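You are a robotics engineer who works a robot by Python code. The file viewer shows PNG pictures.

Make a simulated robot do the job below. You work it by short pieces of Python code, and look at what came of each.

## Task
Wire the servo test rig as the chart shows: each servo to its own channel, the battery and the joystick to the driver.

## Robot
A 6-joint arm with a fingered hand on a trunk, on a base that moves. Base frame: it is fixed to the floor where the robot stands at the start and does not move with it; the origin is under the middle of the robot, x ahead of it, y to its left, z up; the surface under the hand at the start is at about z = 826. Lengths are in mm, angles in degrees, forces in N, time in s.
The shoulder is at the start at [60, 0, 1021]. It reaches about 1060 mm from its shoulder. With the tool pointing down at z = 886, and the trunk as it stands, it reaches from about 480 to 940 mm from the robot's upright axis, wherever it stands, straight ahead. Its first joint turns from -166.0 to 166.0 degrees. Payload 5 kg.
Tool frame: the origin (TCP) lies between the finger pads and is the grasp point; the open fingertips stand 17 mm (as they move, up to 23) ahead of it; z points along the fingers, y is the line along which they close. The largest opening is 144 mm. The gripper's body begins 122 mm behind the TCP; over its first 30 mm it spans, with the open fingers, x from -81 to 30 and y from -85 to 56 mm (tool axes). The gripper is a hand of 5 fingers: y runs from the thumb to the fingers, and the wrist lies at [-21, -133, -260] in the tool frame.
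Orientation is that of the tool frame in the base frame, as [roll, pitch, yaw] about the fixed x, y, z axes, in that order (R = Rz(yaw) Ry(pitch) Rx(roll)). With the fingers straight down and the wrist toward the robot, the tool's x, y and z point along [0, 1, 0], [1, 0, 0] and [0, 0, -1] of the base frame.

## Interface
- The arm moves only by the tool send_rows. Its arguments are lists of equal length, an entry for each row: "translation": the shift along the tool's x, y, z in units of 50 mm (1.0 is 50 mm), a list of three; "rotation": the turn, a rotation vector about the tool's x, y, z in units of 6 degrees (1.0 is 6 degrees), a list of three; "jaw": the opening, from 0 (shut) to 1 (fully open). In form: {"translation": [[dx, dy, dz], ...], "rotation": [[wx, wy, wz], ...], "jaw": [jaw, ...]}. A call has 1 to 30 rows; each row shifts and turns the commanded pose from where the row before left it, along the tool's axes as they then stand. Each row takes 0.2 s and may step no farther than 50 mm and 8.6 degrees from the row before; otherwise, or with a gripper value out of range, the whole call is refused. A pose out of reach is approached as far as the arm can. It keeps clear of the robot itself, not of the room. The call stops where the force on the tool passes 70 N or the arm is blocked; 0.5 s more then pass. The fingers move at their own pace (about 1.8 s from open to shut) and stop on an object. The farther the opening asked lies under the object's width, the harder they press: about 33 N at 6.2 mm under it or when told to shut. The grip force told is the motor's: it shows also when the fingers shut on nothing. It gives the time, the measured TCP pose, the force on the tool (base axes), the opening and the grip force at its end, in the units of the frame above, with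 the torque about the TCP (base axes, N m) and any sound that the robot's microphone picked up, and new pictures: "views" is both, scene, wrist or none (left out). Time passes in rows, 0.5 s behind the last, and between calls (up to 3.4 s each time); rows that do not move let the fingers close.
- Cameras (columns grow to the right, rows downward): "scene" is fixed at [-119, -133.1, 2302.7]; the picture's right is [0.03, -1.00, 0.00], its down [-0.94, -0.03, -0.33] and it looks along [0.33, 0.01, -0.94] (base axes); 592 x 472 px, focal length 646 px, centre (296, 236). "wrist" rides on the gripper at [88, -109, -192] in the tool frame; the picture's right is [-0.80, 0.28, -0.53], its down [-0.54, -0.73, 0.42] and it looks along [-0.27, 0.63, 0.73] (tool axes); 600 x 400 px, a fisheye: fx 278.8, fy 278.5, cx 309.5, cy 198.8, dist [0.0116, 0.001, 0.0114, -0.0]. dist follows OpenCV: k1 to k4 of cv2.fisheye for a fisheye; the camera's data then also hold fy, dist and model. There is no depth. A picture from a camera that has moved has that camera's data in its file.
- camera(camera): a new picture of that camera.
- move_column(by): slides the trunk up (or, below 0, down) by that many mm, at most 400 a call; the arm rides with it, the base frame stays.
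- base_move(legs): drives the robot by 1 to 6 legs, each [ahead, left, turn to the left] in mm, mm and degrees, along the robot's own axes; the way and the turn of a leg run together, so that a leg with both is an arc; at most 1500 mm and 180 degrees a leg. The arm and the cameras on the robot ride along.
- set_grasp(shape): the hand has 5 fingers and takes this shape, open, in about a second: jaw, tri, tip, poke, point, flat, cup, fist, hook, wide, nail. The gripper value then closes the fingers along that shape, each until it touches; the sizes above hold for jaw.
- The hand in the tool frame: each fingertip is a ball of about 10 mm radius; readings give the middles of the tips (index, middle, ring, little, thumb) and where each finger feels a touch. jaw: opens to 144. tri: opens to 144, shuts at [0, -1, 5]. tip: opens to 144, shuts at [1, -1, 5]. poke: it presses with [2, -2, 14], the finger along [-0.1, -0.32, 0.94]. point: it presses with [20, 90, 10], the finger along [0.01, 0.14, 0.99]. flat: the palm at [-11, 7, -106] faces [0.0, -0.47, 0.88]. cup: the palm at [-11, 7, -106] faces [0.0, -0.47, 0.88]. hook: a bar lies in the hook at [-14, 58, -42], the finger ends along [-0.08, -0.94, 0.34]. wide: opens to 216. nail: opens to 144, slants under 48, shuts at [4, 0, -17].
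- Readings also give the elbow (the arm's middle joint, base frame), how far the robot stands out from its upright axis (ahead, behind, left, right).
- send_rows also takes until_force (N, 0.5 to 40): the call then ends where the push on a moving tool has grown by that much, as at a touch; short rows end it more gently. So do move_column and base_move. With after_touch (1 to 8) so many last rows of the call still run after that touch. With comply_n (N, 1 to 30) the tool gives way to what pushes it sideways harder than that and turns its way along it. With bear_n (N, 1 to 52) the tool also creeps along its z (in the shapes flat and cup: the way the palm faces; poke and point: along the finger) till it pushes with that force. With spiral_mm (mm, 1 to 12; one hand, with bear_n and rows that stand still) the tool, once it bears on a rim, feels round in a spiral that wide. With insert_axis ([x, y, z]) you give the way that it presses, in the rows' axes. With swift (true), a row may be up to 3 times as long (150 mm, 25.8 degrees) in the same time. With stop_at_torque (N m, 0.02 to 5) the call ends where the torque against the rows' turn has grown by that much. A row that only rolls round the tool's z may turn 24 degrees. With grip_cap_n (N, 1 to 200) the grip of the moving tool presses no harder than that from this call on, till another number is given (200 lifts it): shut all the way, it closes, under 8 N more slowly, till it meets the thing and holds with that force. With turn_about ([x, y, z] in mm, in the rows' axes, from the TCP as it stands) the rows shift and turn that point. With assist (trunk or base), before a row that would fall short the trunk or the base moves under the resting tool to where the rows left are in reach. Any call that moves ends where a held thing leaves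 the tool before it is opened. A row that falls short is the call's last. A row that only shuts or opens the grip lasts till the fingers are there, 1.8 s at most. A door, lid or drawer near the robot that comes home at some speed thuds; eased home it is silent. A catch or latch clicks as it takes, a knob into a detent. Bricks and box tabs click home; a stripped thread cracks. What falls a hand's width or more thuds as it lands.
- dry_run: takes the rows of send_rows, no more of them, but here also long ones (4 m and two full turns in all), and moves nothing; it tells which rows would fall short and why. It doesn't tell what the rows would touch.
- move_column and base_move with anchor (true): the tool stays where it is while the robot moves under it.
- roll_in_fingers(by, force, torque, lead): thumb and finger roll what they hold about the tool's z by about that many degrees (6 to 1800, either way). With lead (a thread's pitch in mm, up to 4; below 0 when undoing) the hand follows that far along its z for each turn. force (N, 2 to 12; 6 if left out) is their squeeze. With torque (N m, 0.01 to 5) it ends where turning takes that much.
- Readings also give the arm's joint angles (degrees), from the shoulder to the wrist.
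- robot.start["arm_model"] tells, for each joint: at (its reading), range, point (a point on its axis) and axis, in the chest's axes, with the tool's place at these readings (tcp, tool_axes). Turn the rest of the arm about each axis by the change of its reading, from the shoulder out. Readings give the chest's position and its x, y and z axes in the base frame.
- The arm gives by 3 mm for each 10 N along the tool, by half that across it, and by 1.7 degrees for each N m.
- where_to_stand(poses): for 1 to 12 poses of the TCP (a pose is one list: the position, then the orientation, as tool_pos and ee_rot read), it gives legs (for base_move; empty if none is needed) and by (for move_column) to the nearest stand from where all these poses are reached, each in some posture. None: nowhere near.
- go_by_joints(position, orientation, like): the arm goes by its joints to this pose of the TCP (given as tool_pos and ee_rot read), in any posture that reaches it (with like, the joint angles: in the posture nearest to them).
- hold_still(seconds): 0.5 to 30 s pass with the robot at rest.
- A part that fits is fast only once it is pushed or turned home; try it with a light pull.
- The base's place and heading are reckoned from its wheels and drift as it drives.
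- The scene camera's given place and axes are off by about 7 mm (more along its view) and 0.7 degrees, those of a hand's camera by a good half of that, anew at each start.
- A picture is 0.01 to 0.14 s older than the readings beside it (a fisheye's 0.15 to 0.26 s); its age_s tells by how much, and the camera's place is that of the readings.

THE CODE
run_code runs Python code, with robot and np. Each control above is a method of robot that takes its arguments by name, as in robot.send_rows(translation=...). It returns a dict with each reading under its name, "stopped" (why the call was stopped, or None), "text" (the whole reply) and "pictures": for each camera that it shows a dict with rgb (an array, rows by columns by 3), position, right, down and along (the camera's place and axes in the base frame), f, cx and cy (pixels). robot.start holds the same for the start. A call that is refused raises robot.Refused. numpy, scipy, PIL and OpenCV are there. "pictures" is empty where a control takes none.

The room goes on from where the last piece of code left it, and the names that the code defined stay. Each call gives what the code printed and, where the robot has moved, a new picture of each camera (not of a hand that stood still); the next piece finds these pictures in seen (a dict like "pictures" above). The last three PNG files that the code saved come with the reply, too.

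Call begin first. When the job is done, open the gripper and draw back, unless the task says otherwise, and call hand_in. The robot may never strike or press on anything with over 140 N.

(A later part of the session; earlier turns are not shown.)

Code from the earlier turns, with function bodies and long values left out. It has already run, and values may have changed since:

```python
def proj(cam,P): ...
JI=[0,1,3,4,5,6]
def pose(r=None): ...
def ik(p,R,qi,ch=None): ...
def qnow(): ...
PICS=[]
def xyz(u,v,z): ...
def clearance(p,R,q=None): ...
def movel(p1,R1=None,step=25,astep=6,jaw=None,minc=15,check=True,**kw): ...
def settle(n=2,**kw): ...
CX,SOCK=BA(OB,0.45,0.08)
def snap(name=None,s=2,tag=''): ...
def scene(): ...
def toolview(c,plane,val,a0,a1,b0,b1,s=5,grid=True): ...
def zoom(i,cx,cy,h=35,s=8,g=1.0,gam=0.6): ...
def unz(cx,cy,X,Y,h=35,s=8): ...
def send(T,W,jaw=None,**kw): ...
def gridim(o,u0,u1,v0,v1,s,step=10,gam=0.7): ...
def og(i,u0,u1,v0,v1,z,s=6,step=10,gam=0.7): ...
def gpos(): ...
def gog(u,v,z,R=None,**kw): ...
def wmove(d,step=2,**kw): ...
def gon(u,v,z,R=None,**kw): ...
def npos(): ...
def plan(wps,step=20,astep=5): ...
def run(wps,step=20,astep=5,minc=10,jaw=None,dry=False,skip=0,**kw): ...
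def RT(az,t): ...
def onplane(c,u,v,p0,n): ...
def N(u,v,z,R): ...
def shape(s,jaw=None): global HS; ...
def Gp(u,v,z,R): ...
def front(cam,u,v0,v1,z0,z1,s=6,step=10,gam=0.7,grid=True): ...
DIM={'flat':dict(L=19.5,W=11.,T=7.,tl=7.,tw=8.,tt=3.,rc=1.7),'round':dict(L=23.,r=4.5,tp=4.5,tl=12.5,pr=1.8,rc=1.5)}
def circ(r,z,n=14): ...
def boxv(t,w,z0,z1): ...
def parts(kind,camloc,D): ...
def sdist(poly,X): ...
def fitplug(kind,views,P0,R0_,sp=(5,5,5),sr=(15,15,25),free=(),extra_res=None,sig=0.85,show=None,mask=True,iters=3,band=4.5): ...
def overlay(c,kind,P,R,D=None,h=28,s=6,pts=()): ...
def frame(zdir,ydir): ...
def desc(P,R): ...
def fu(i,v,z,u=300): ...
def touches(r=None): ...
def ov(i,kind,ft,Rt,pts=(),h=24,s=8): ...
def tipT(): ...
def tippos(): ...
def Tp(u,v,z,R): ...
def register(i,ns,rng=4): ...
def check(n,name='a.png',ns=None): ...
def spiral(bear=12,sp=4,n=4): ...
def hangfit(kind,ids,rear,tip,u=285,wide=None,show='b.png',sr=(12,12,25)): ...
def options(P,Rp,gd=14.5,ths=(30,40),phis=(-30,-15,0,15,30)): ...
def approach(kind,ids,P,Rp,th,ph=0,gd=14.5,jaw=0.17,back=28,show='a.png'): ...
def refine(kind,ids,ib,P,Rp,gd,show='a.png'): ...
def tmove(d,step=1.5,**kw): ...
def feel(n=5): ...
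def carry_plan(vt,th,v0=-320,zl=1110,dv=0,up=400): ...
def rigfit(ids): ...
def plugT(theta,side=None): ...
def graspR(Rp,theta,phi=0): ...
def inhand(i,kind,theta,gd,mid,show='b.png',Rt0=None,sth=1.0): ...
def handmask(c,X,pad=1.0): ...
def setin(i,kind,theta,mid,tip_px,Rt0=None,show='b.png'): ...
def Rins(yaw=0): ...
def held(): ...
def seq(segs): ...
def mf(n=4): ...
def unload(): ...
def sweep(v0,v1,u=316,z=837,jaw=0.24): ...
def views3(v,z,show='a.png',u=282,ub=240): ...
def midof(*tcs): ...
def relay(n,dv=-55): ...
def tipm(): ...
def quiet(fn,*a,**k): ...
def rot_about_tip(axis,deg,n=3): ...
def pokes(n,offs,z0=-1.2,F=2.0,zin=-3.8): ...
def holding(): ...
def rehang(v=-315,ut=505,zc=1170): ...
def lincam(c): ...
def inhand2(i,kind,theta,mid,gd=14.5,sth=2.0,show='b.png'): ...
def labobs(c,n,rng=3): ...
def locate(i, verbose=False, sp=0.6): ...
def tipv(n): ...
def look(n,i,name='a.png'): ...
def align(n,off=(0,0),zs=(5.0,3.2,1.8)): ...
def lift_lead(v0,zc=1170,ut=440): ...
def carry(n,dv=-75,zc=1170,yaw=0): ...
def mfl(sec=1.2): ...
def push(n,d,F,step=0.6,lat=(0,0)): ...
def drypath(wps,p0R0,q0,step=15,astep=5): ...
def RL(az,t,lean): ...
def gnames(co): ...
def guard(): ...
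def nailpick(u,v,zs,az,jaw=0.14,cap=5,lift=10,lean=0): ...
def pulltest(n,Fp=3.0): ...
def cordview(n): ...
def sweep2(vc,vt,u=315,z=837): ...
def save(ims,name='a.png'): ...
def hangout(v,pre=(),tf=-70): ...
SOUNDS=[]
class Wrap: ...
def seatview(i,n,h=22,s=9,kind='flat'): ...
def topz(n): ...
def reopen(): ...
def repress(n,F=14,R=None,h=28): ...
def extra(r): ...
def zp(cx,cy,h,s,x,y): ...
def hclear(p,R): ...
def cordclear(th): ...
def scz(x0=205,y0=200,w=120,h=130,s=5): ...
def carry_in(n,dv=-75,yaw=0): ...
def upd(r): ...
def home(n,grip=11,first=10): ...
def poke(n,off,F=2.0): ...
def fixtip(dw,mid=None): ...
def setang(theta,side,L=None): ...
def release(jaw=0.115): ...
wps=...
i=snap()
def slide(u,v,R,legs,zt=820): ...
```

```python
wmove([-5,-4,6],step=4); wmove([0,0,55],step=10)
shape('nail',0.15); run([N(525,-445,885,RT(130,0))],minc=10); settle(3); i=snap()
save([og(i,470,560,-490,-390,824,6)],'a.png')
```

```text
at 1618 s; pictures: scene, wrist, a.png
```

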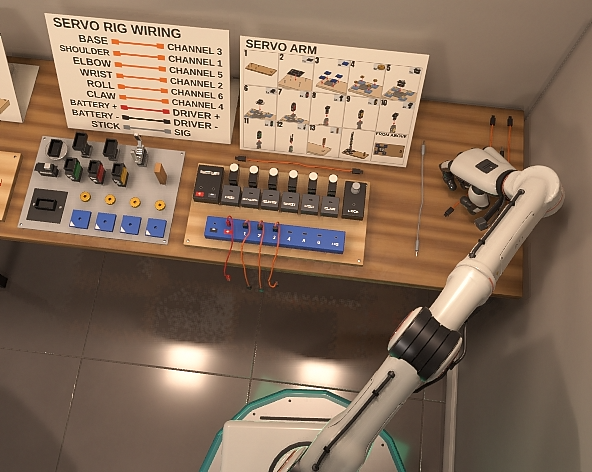

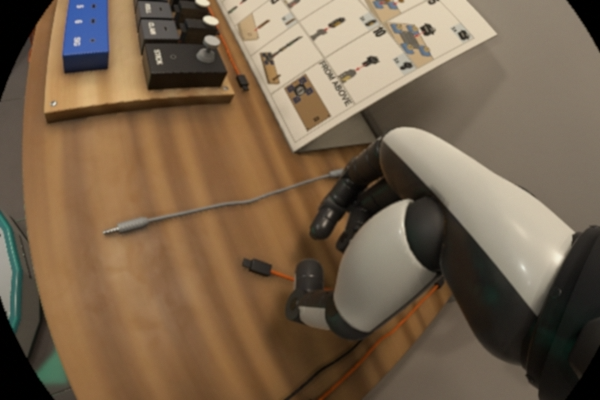

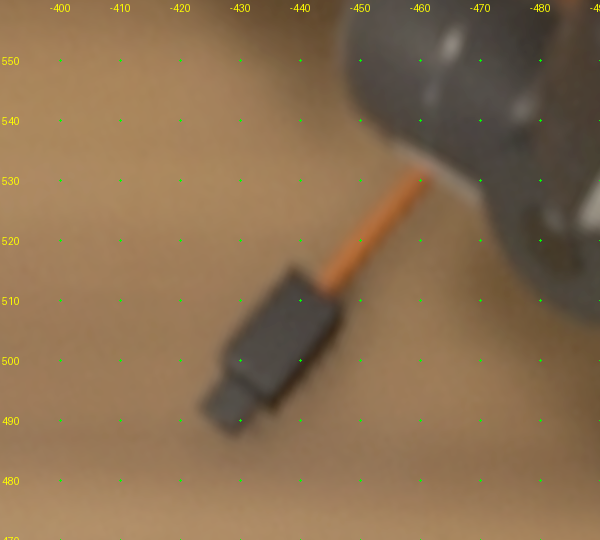

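```python
print(clearance(*N(503.5,-437,830,RL(139,0,1.5))))
nailpick(503.5,-437,820,139,jaw=0.15,lift=6,lean=1.5)
```

```text
{'table': (-1, 0), 'rwall': (28, 18), 'bwall': (235, 14), 'chart': (86, 3), 'rig': (135, 3), 'kit': (575, 3)}
  >> stopped in row 12: force
down [ 502.81 -436.86  832.23]
touch [[4.8, 4.8, -12.7], None, None, None, [4.4, -6.6, -12.1]] w 6.9 g 4.9
at 1628 s; pictures: scene, wrist, a.png
```

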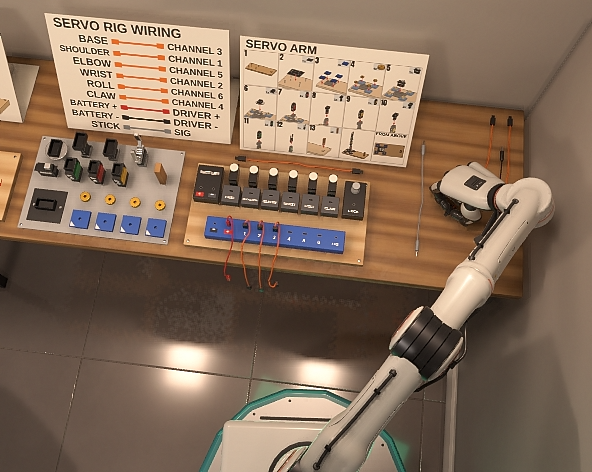

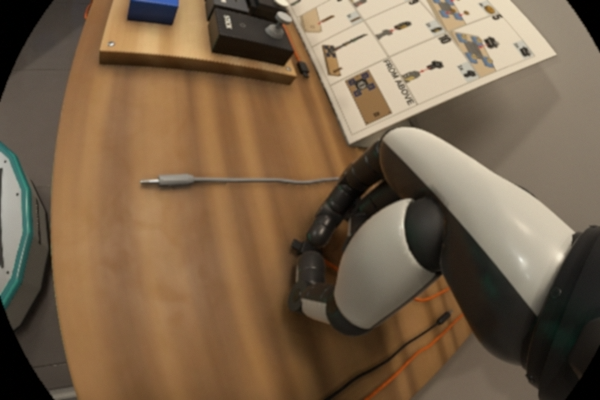

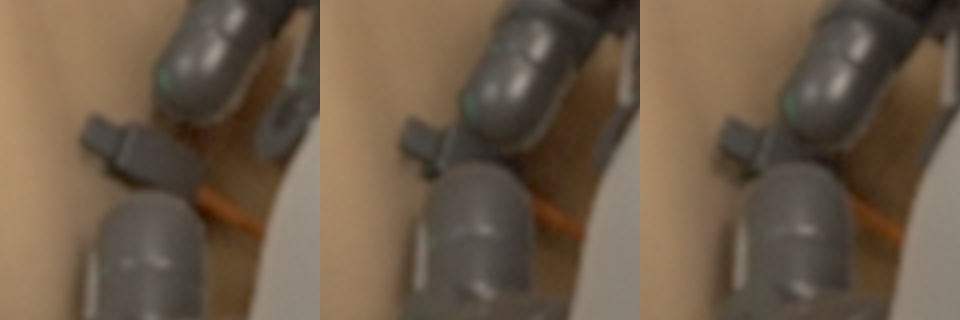

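```python
ia=hangout(-398,pre=[N(470,-412,840,RT(150,0)),N(435,-401,840,RT(170,0)),N(400,-399,840,RT(180,0))],tf=-62); ids=views3(-398,778); print(ids); guard()
```

```text
[[-0.6, 3.9, -8.2], None, None, None, [-1.6, -7.2, -6.2]]
[373, 374, 375]
at 1654 s; pictures: scene, wrist, a.png
```

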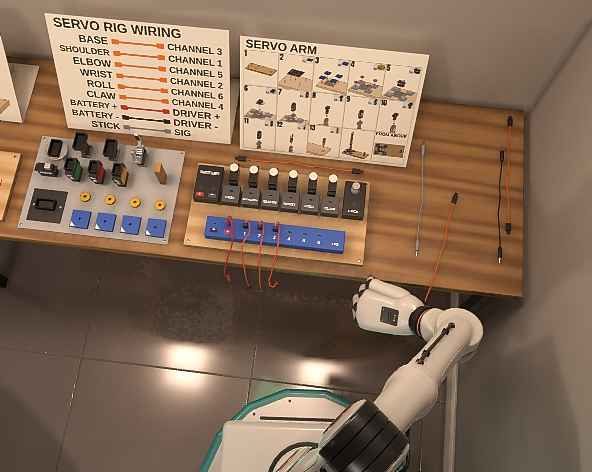

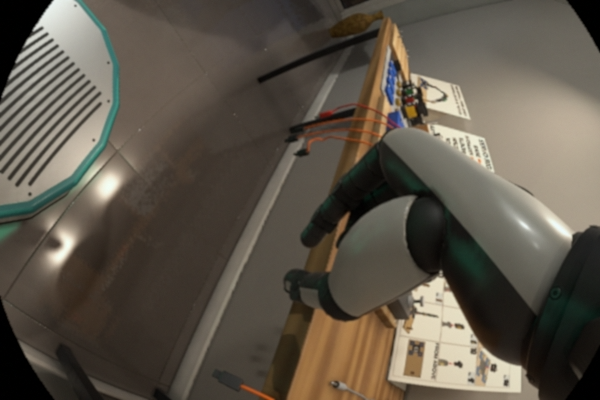

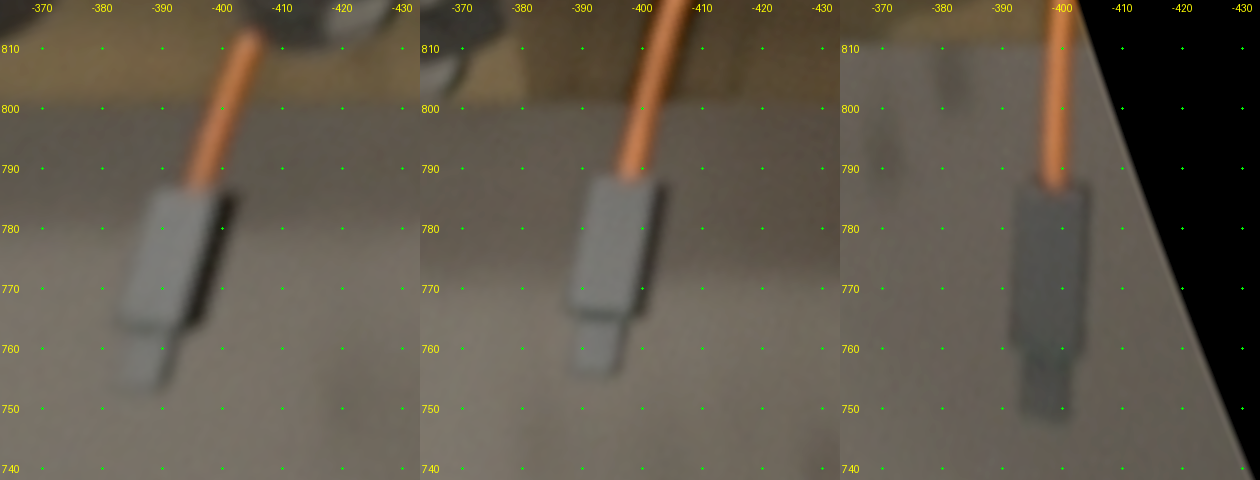

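```python
P,Rp=hangfit('flat',ids,[(-396,786.5),(-398,788),(-398.8,786.5)],[(-386.5,753),(-392,755),(-397.3,748)],u=282)
options(P,Rp,ths=(42,),phis=(-7,))
run([Gp(235,-380,850,RT(180,-20))],minc=5)
P,Rp,ft,Rt,off=approach('flat',ids,P,Rp,42,-7,jaw=0.18); print(mf(3),touches())
```

```text
rear [ 278.03 -398.66  789.48] [0.8, 0.5, 0.5] tip [ 265.13 -396.67  765.19] [0.9, 0.4, 0.8] len 27.576409684964155
front [ 268.3  -397.55  773.24] axis [-0.5   0.07 -0.86] wide [ 0.19  0.98 -0.03] err 5.3
42 -7 z [ 0.21  0.08 -0.97] q [  51.   33.  102. -113.  -86.   51.] e 0 0 (11, 10) (22, 18)
front [ 269.48 -397.28  773.23] axis [-0.53  0.07 -0.85] wide [ 0.24  0.97 -0.07] err 9.1
grip point off [-0.96  0.38  1.01] axis [ 0.71 -0.1   0.7 ] wide [-0.04  0.98  0.18] err 11.9
[ 0.09  0.05 -0.03] None
at 1661 s; pictures: scene, wrist, b.png, a.png
```

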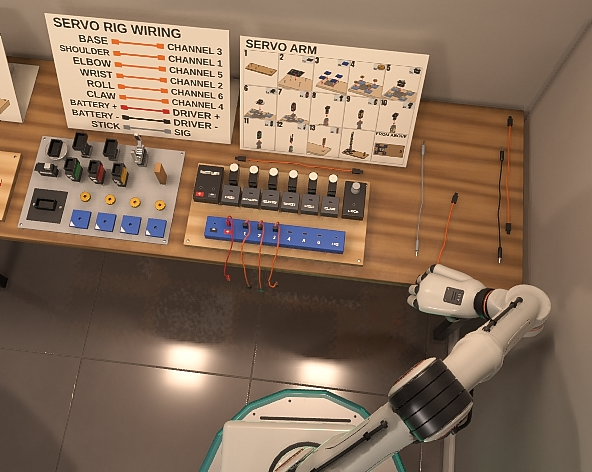

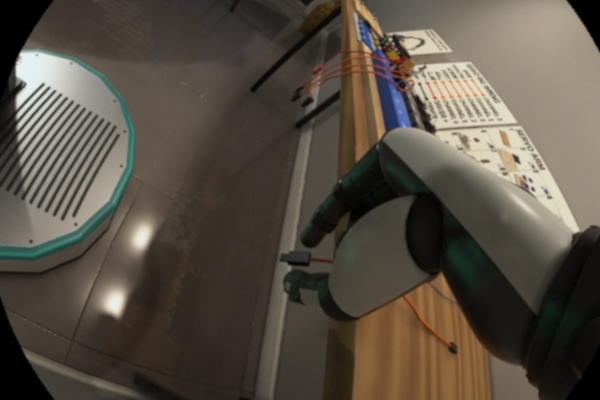

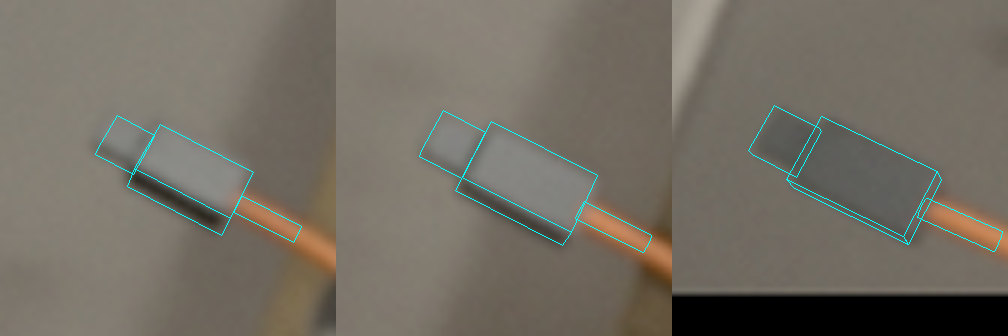

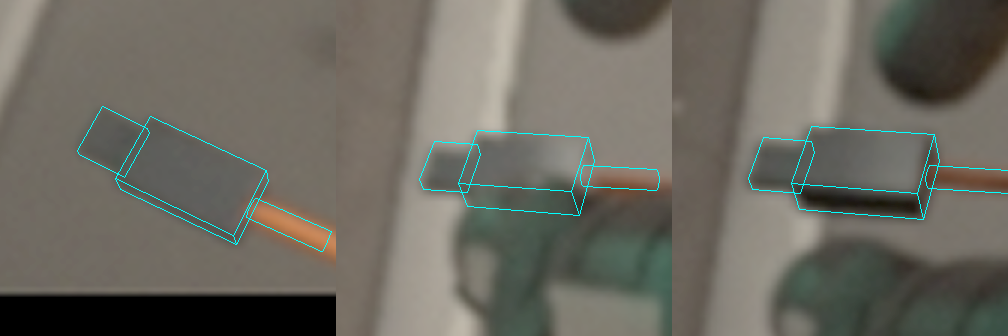

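```python
tmove(off*0.5); settle(2); settle(3,jaw=0,grip_cap_n=7); tc=feel(); print(held())
v0=-392
ok=seq([([Gp(268,-395,815,RT(180,-22)),Gp(275,v0,880,RT(180,-38))],dict(step=10,astep=3,minc=3))]); settle(2); tc2=feel(); i=snap()
inhand2(i,'flat',45,midof(tc,tc2))
```

```text
touch [ 1.08  4.12  5.26  1.06 -8.06  4.08] tips [  1.4  11.4   5.    0.  -16.9   3.9] rel [-0.32 -7.28  0.26  1.06  8.84  0.18] w 9.6 g 6.5
True
touch [ 1.02  3.98  4.94  1.3  -7.82  4.16] tips [  1.4  11.4   5.    0.  -16.9   3.9] rel [-0.38 -7.42 -0.06  1.3   9.08  0.26] w 9.6 g 7.5
in hand: theta 45.9 side -5.9 gd 14.6 wide [0.06 0.99 0.09] tip [16.2  -4.79 20.7 ] err 14.1
at 1672 s; pictures: scene, wrist, b.png
```

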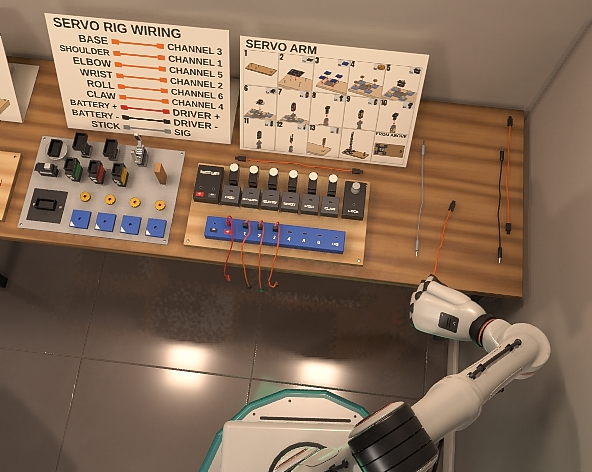

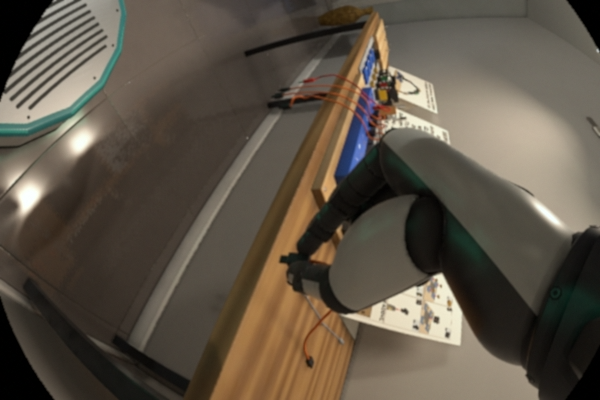

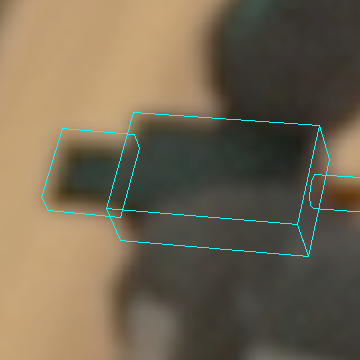

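```python
ok=lift_lead(v0,1170,440); print(ok,gpos())
if ok: ok=carry('4'); print(ok,touches())
if ok:
    t,i,k=tipv('4'); quiet(wmove,[4.5-t[0],-t[1],4-t[2]],step=1.5); settle(1)
    a=poke('4',(5,0)); b=poke('4',(0,0)); look('4',b[2])
```

```text
True [ 440.33 -393.09 1167.54]
True [[1.0, 4.4, 5.1], None, None, None, [1.0, -7.3, 5.2]]
poke (5, 0) -> [4.2  0.57 1.  ] 8 F [-0.52  0.1   1.47] z0 1.22 
poke (0, 0) -> [0.46 0.09 0.56] 8 F [-0.27 -0.4   0.81] z0 0.68
at 1702 s; pictures: scene, wrist, a.png
```

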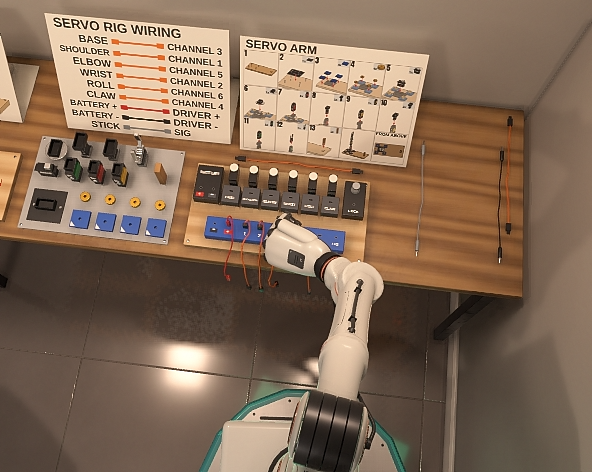

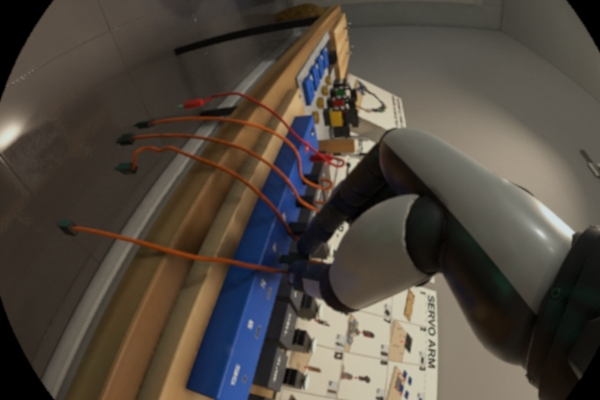

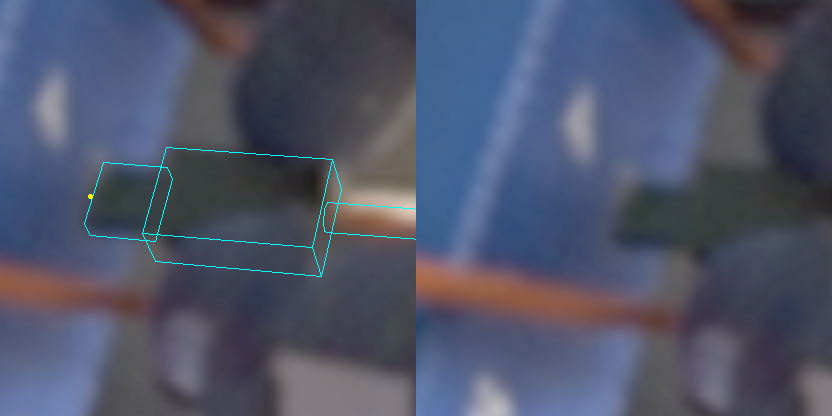

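```python
c=poke('4',(-1.2,-0.2)); look('4',c[2])
```

```text
poke (-1.2, -0.2) -> [-1.75 -0.5  -0.25] 10 F [-0.26 -0.69  0.54] z0 -0.17
at 1708 s; pictures: scene, wrist, a.png
```

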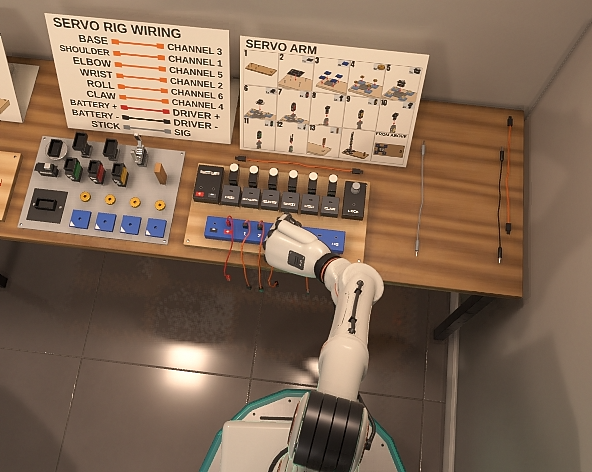

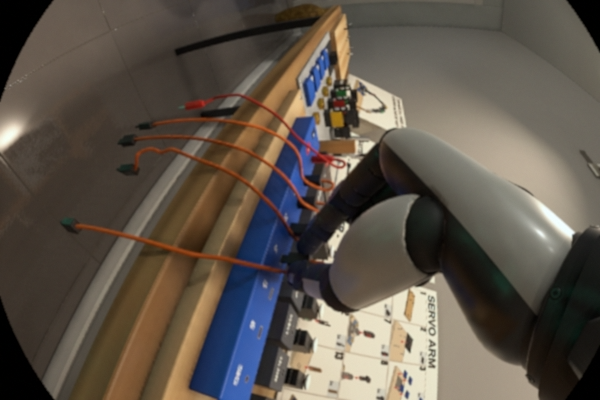

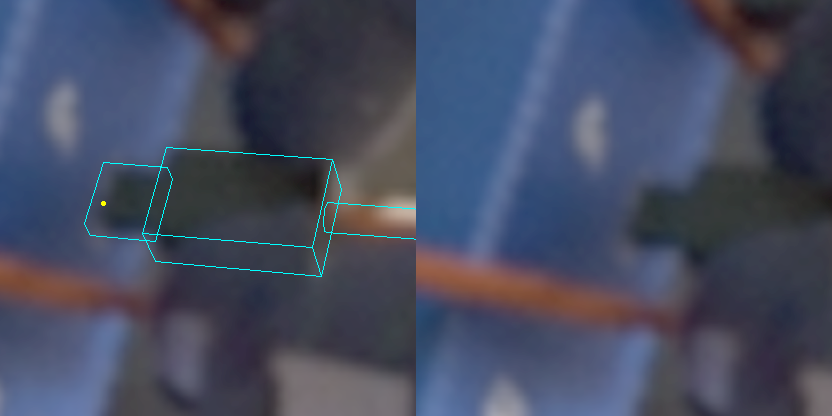

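```python
quiet(wmove,[0.4,0,0],step=1); print(home('4'))
```

```text
>> heard: snap
push 10 11 -> [-2.05 -0.61 -7.3 ] 8 F [-1.72  0.23  6.94] free [1.2, 4.7, 4.8] [0.0, -7.0, 5.0]
sounds [(1711.5, 'heard: snap')]
sounds [(1711.5, 'heard: snap')]
True
at 1720 s; pictures: scene, wrist, a.png, b.png
```

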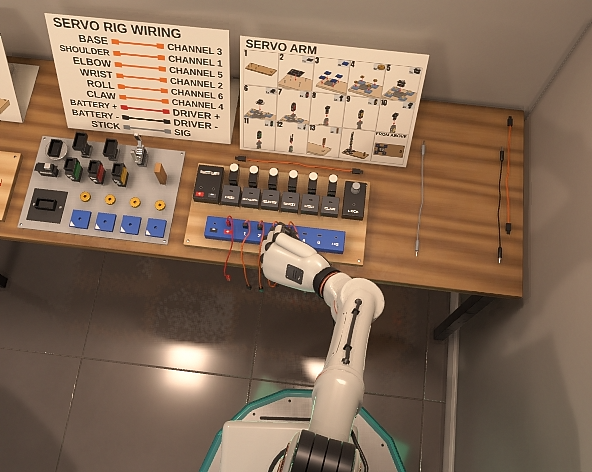

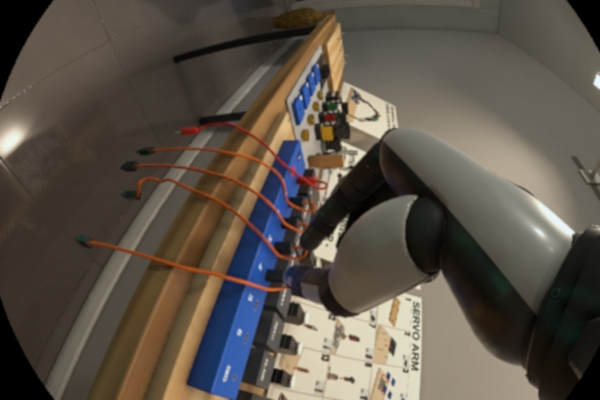

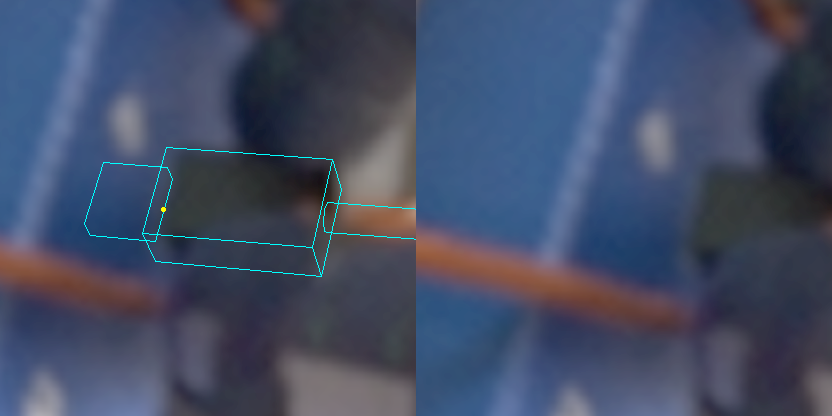

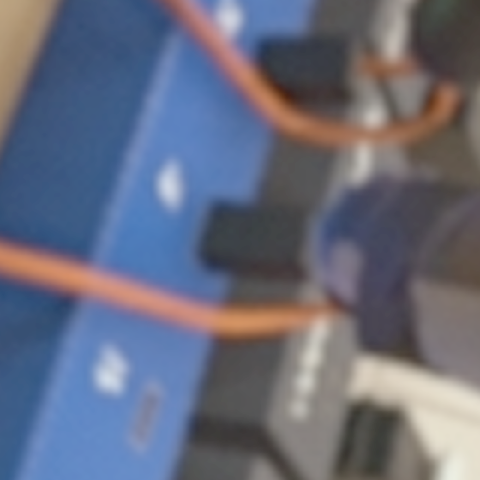

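```python
i=cordview('4')
```

```text
at 1723 s; pictures: scene, wrist, a.png
```

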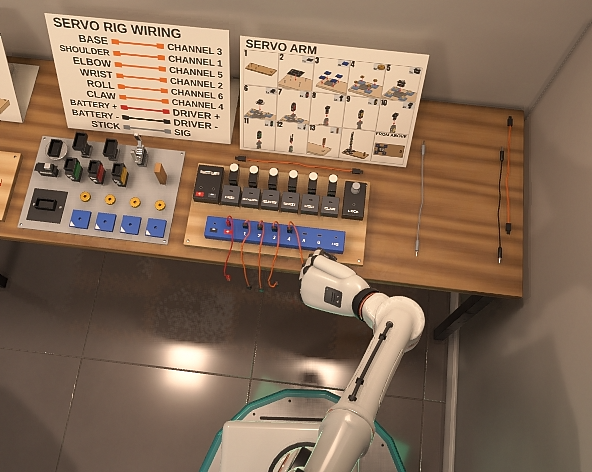

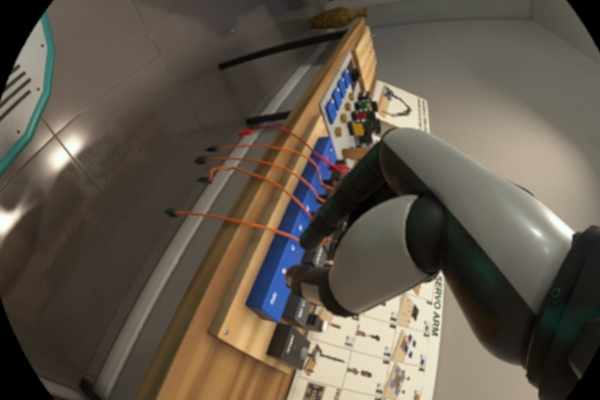

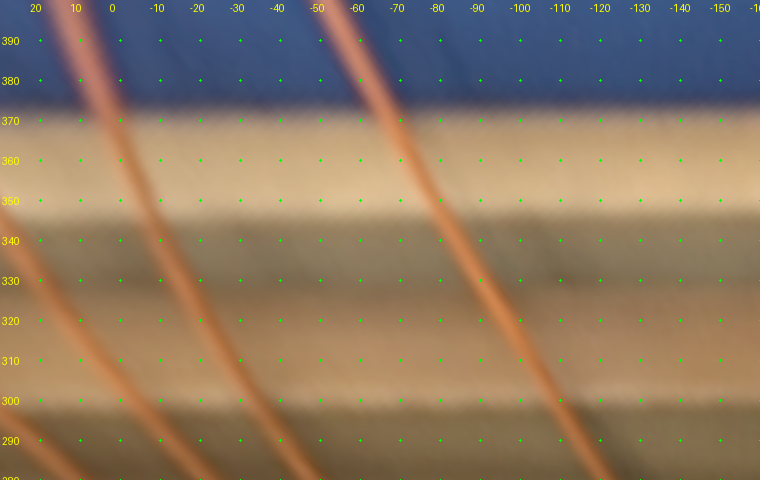

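```python
sweep2(-104,-64)
wps=[Gp(320,-150,930,RT(178,-22)),Gp(330,-250,950,RT(170,-20)),Gp(390,-380,930,RT(130,-15)),Gp(410,-520,890,RT(110,-22))]
run(wps,minc=15,step=25,jaw=0.0,grip_cap_n=5)
R=RT(108,-26); p,_=Gp(408,-581,833,R); q,e=ik(p,R,qnow()); print(q.round(),e,clearance(p,R,q))
slide(409,-581,R,[(1,50,0),(5,45,0),(10,35,0)])
```

```text
[  47.   29.    0.  101. -110.  -26.   64.] 1.0680243137218342e-12 {'table': (3, 1), 'rwall': (30, 14), 'bwall': (357, 10), 'chart': (259, 4), 'rig': (266, 4), 'kit': (644, 19)}
  >> stopped in row 15: force
[ 409.49 -581.91  833.58] [ 0.18 -0.09  0.58]
[ 409.76 -531.77  834.88] [ 0.05  0.25 -0.16]
[ 415.56 -487.15  834.28] [-0.15  0.19  0.24]
[ 423.74 -451.84  834.78] [-0.03  0.18  0.34]
at 1757 s; pictures: scene, wrist, b.png, a.png
```

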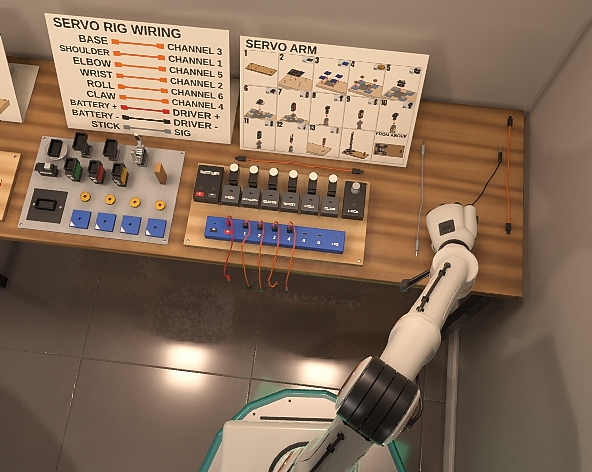

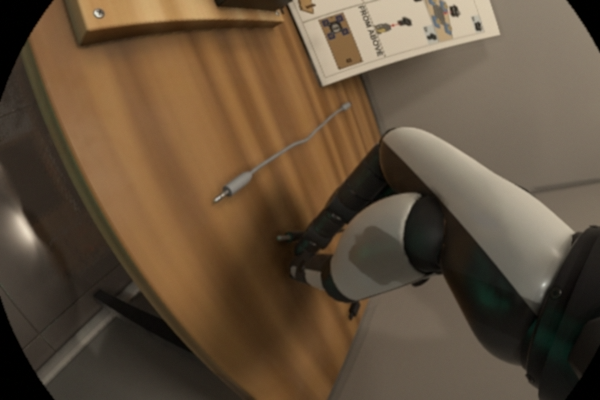

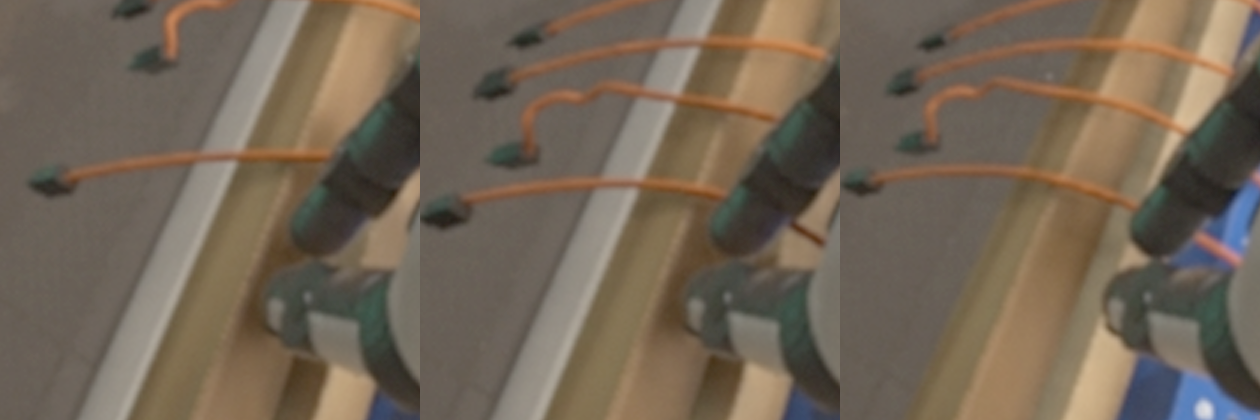

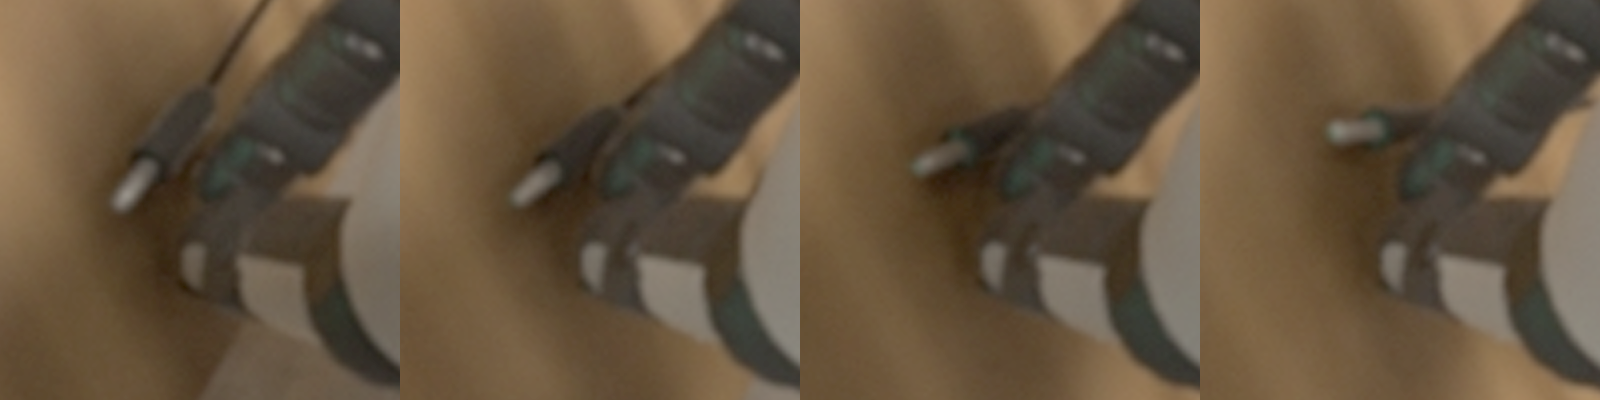

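```python
wmove([-5,-4,6],step=4); wmove([0,0,55],step=10)
shape('nail',0.14); run([N(462,-447,885,RT(135,0))],minc=10); settle(3); i=snap()
save([og(i,400,490,-490,-390,824.5,6)],'a.png'); print(DIM)
```

```text
{'flat': {'L': 19.0, 'W': 11.3, 'T': 6.0, 'tl': 7.6, 'tw': 8.2, 'tt': 2.5, 'rc': 1.7}, 'round': {'L': 21.5, 'r': 4.5, 'tp': 4.5, 'tl': 13.0, 'pr': 2.0, 'rc': 1.5}}
at 1766 s; pictures: scene, wrist, a.png
```

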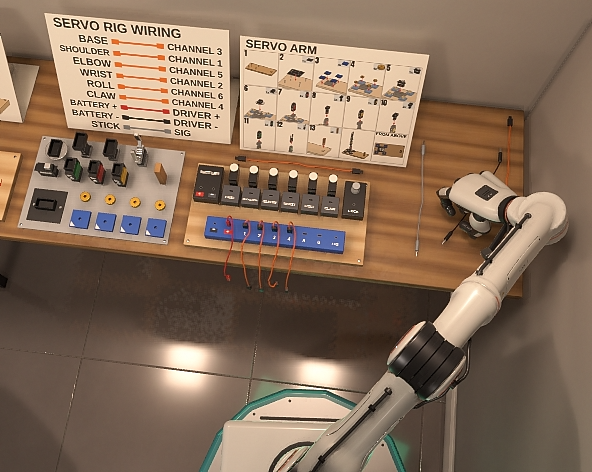

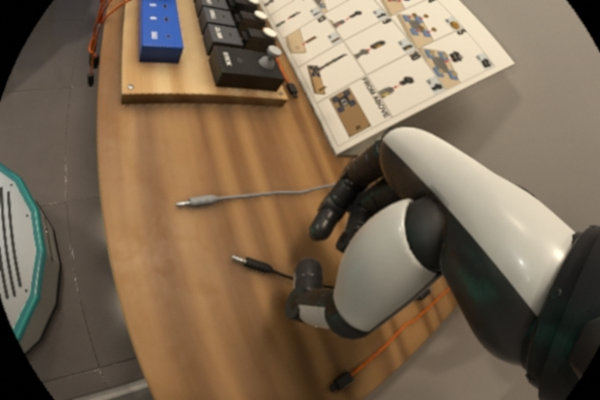

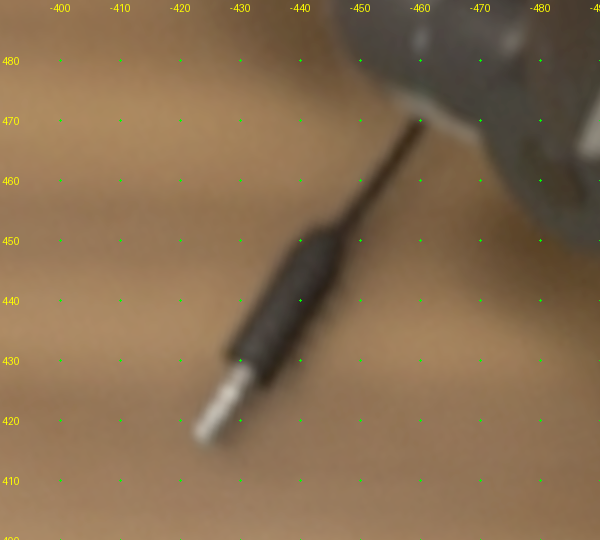

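```python
print(clearance(*N(439,-438,830,RL(144,0,2.5))))
nailpick(439,-438,820,144,jaw=0.14,lift=6,lean=2.5)
```

```text
{'table': (-2, 0), 'rwall': (26, 18), 'bwall': (298, 14), 'chart': (137, 10), 'rig': (132, 3), 'kit': (572, 3)}
  >> stopped in row 12: force
down [ 437.16 -439.42  832.3 ]
touch [[4.2, 2.6, -10.3], None, None, None, [4.4, -5.0, -11.6]] w 2.7 g 5.1
at 1776 s; pictures: scene, wrist, a.png
```

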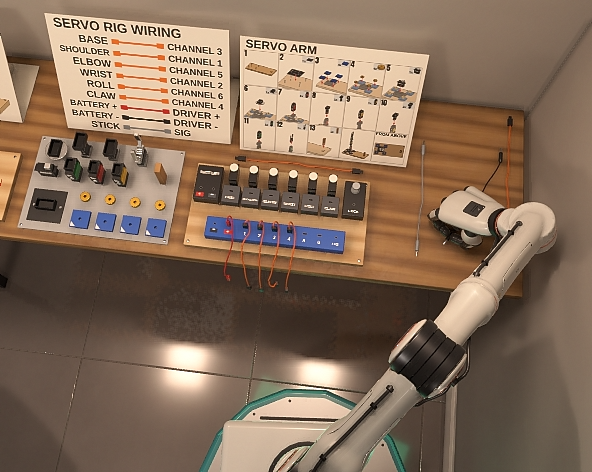

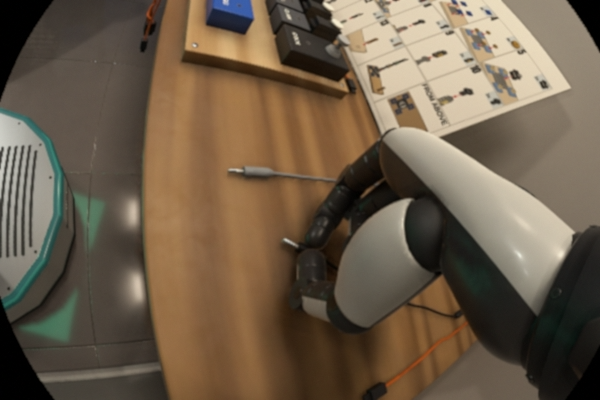

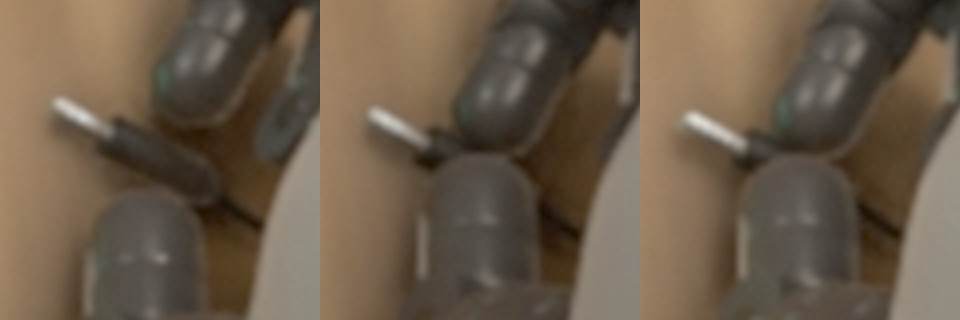

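```python
ia=hangout(-398,pre=[N(410,-415,840,RT(152,0)),N(375,-402,840,RT(172,0)),N(350,-399,840,RT(180,0))],tf=-62); ids=views3(-398,772); print(ids); guard()
```

```text
[[3.9, 3.5, -10.6], None, None, None, [2.7, -4.5, -11.2]]
[410, 411, 412]
at 1801 s; pictures: scene, wrist, a.png
```

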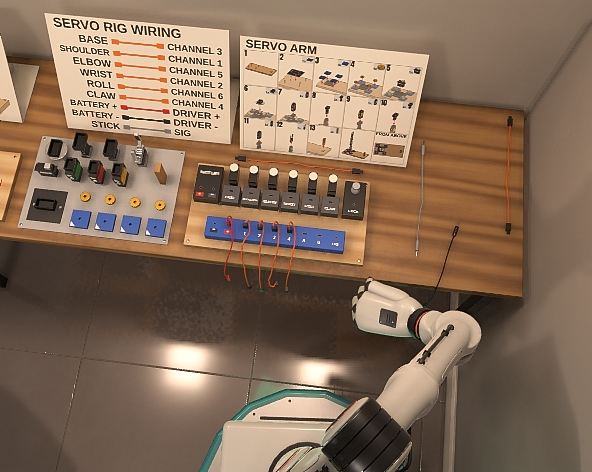

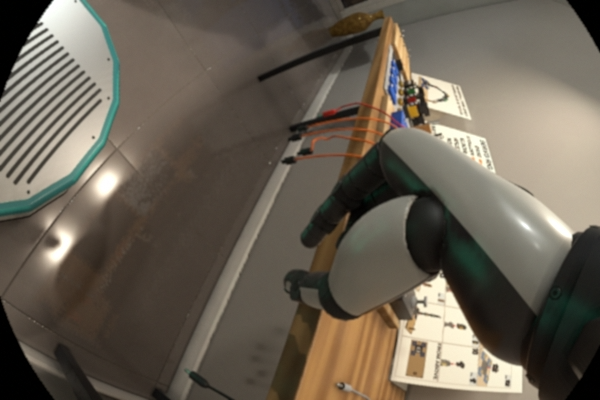

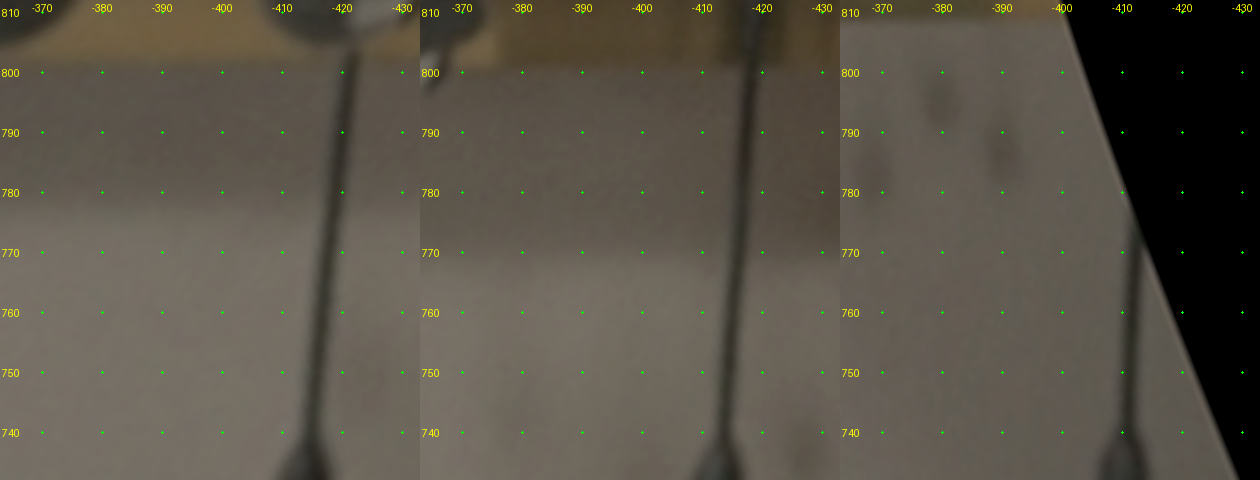

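```python
ids=views3(-412,715,u=290,ub=245); print(ids)
```

```text
[413, 414, 415]
at 1808 s; pictures: scene, wrist, a.png
```

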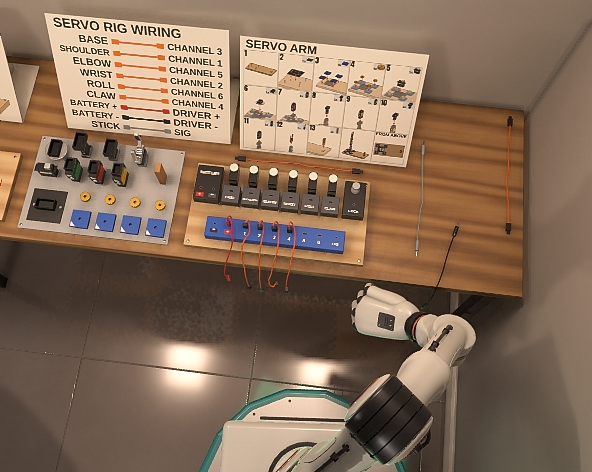

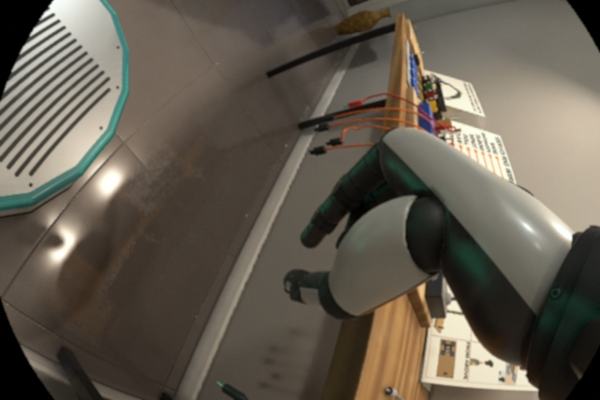

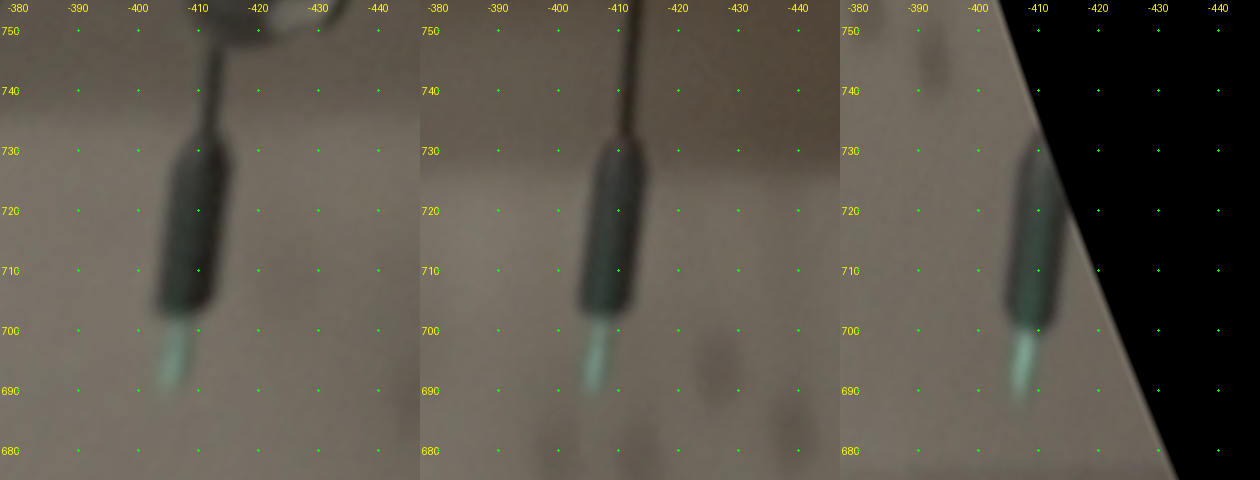

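```python
P,Rp=hangfit('round',ids,[(-412,733),(-411.3,732.5),(-411,733)],[(-405,689.8),(-405.5,689.8),(-406.6,688.5)],u=290)
options(P,Rp,ths=(42,47),phis=(0,8,15))
```

```text
rear [ 291.49 -411.12  731.98] [0.3, 0.2, 0.2] tip [ 286.98 -406.34  691.68] [0.1, 0.2, 0.1] len 40.8245941611453
front [ 288.36 -408.61  705.45] axis [-0.05  0.12 -0.99] wide [-0.12  0.99  0.13] err 5.3
42 0 z [ 0.62  0.24 -0.75] q [ 60.  48. 101. -96. -94.  12.] e 0 0 (11, 14) (-29, 18)
42 8 z [ 0.64  0.15 -0.76] q [ 60.  44. 107. -93. -87.  10.] e 0 0 (8, 14) (-8, 18)
42 15 z [ 0.64  0.07 -0.77] q [ 61.  42. 112. -90. -82.   7.] e 0 0 (5, 14) (13, 18)
47 0 z [ 0.69  0.24 -0.69] q [ 61.  49. 102. -93. -96.   7.] e 0 0 (20, 14) (-29, 18)
47 8 z [ 0.7   0.14 -0.7 ] q [ 62.  45. 109. -90. -89.   3.] e 0 0 (16, 14) (-5, 18)
47 15 z [ 0.7   0.05 -0.71] q [ 62.  42. 114. -86. -83.   0.] e 0 0 (13, 12) (18, 18)
at 1808 s; pictures: b.png
```

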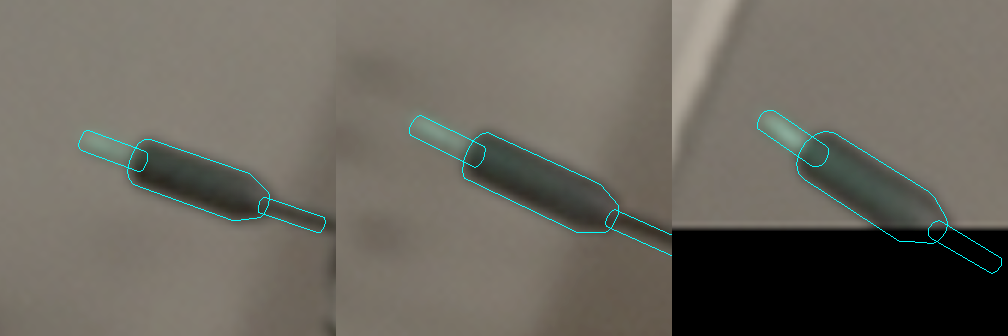

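```python
options(P,Rp,ths=(45,48),phis=(18,24,30))
```

```text
45 18 z [ 0.67  0.02 -0.74] q [ 62.  41. 116. -86. -80.   2.] e 0 0 (8, 12) (26, 18)
45 24 z [ 0.66 -0.05 -0.75] q [ 61.  39. 120. -81. -76.  -1.] e 0 0 (4, 12) (47, 18)
45 30 z [ 0.64 -0.12 -0.75] q [ 60.  36. 125. -76. -72.  -4.] e 0 0 (0, 12) (70, 18)
48 18 z [ 0.71  0.01 -0.7 ] q [ 62.  41. 117. -83. -81.  -2.] e 0 0 (12, 12) (29, 18)
48 24 z [ 0.7  -0.07 -0.71] q [ 62.  39. 121. -78. -77.  -5.] e 0 0 (8, 12) (51, 18)
48 30 z [ 0.68 -0.14 -0.72] q [ 61.  37. 126. -73. -73.  -9.] e 0 0 (4, 12) (75, 18)
at 1808 s; pictures: none, as the robot has not moved
```

```python
run([Gp(235,-385,735,RT(170,-42))],minc=5)
P,Rp,ft,Rt,off=approach('round',ids,P,Rp,48,18,jaw=0.17); print(mf(3),touches())
```

```text
front [ 287.44 -408.35  705.8 ] axis [-0.09  0.14 -0.99] wide [-0.28  0.95  0.16] err 6.3
grip point off [-0.49 -0.61 -1.01] axis [ 0.78 -0.07  0.62] wide [ 0.34  0.88 -0.32] err 6.8
[0.01 0.41 0.24] None
at 1816 s; pictures: scene, wrist, a.png
```

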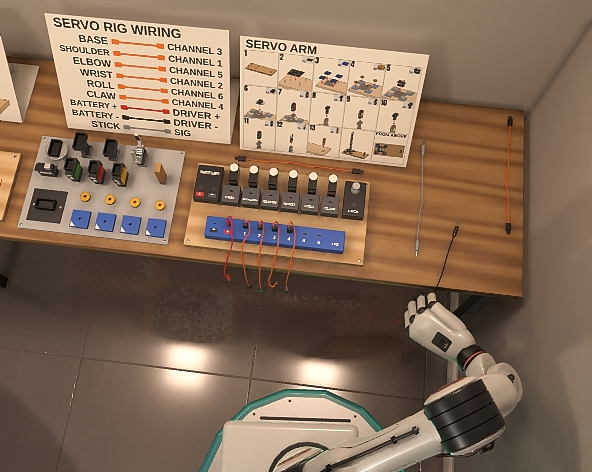

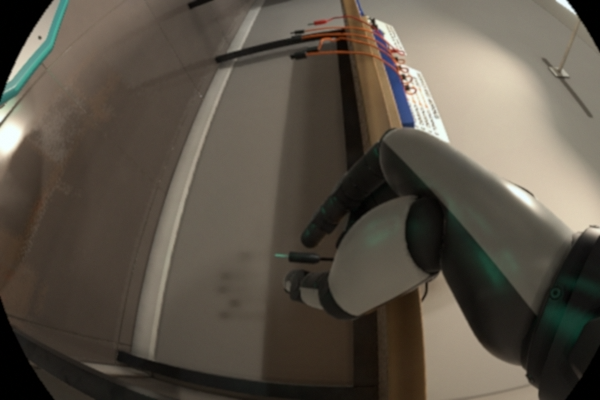

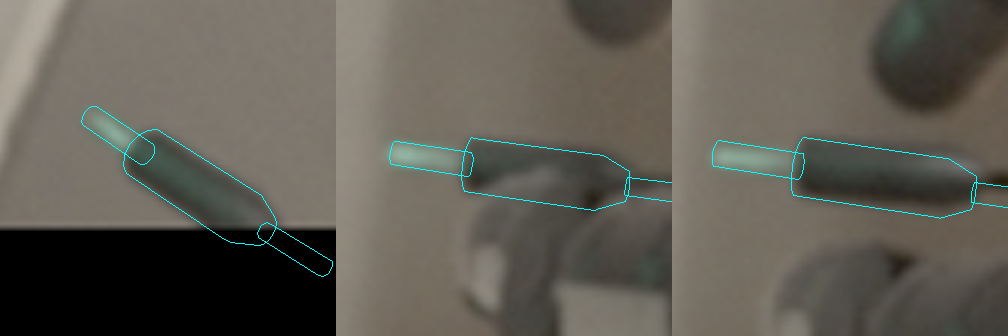

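```python
settle(3,jaw=0,grip_cap_n=7); tc=feel(); i=snap(); print(held()); save([ov(i,'round',ft,Rt,h=24,s=8)],'b.png')
```

```text
touch [ 2.08  3.64  3.92  2.28 -6.2   2.92] tips [  2.5  10.8   6.3  -0.1 -15.8   4. ] rel [-0.42 -7.16 -2.38  2.38  9.6  -1.08] w 3.4 g 6.8
True
at 1820 s; pictures: scene, wrist, b.png
```

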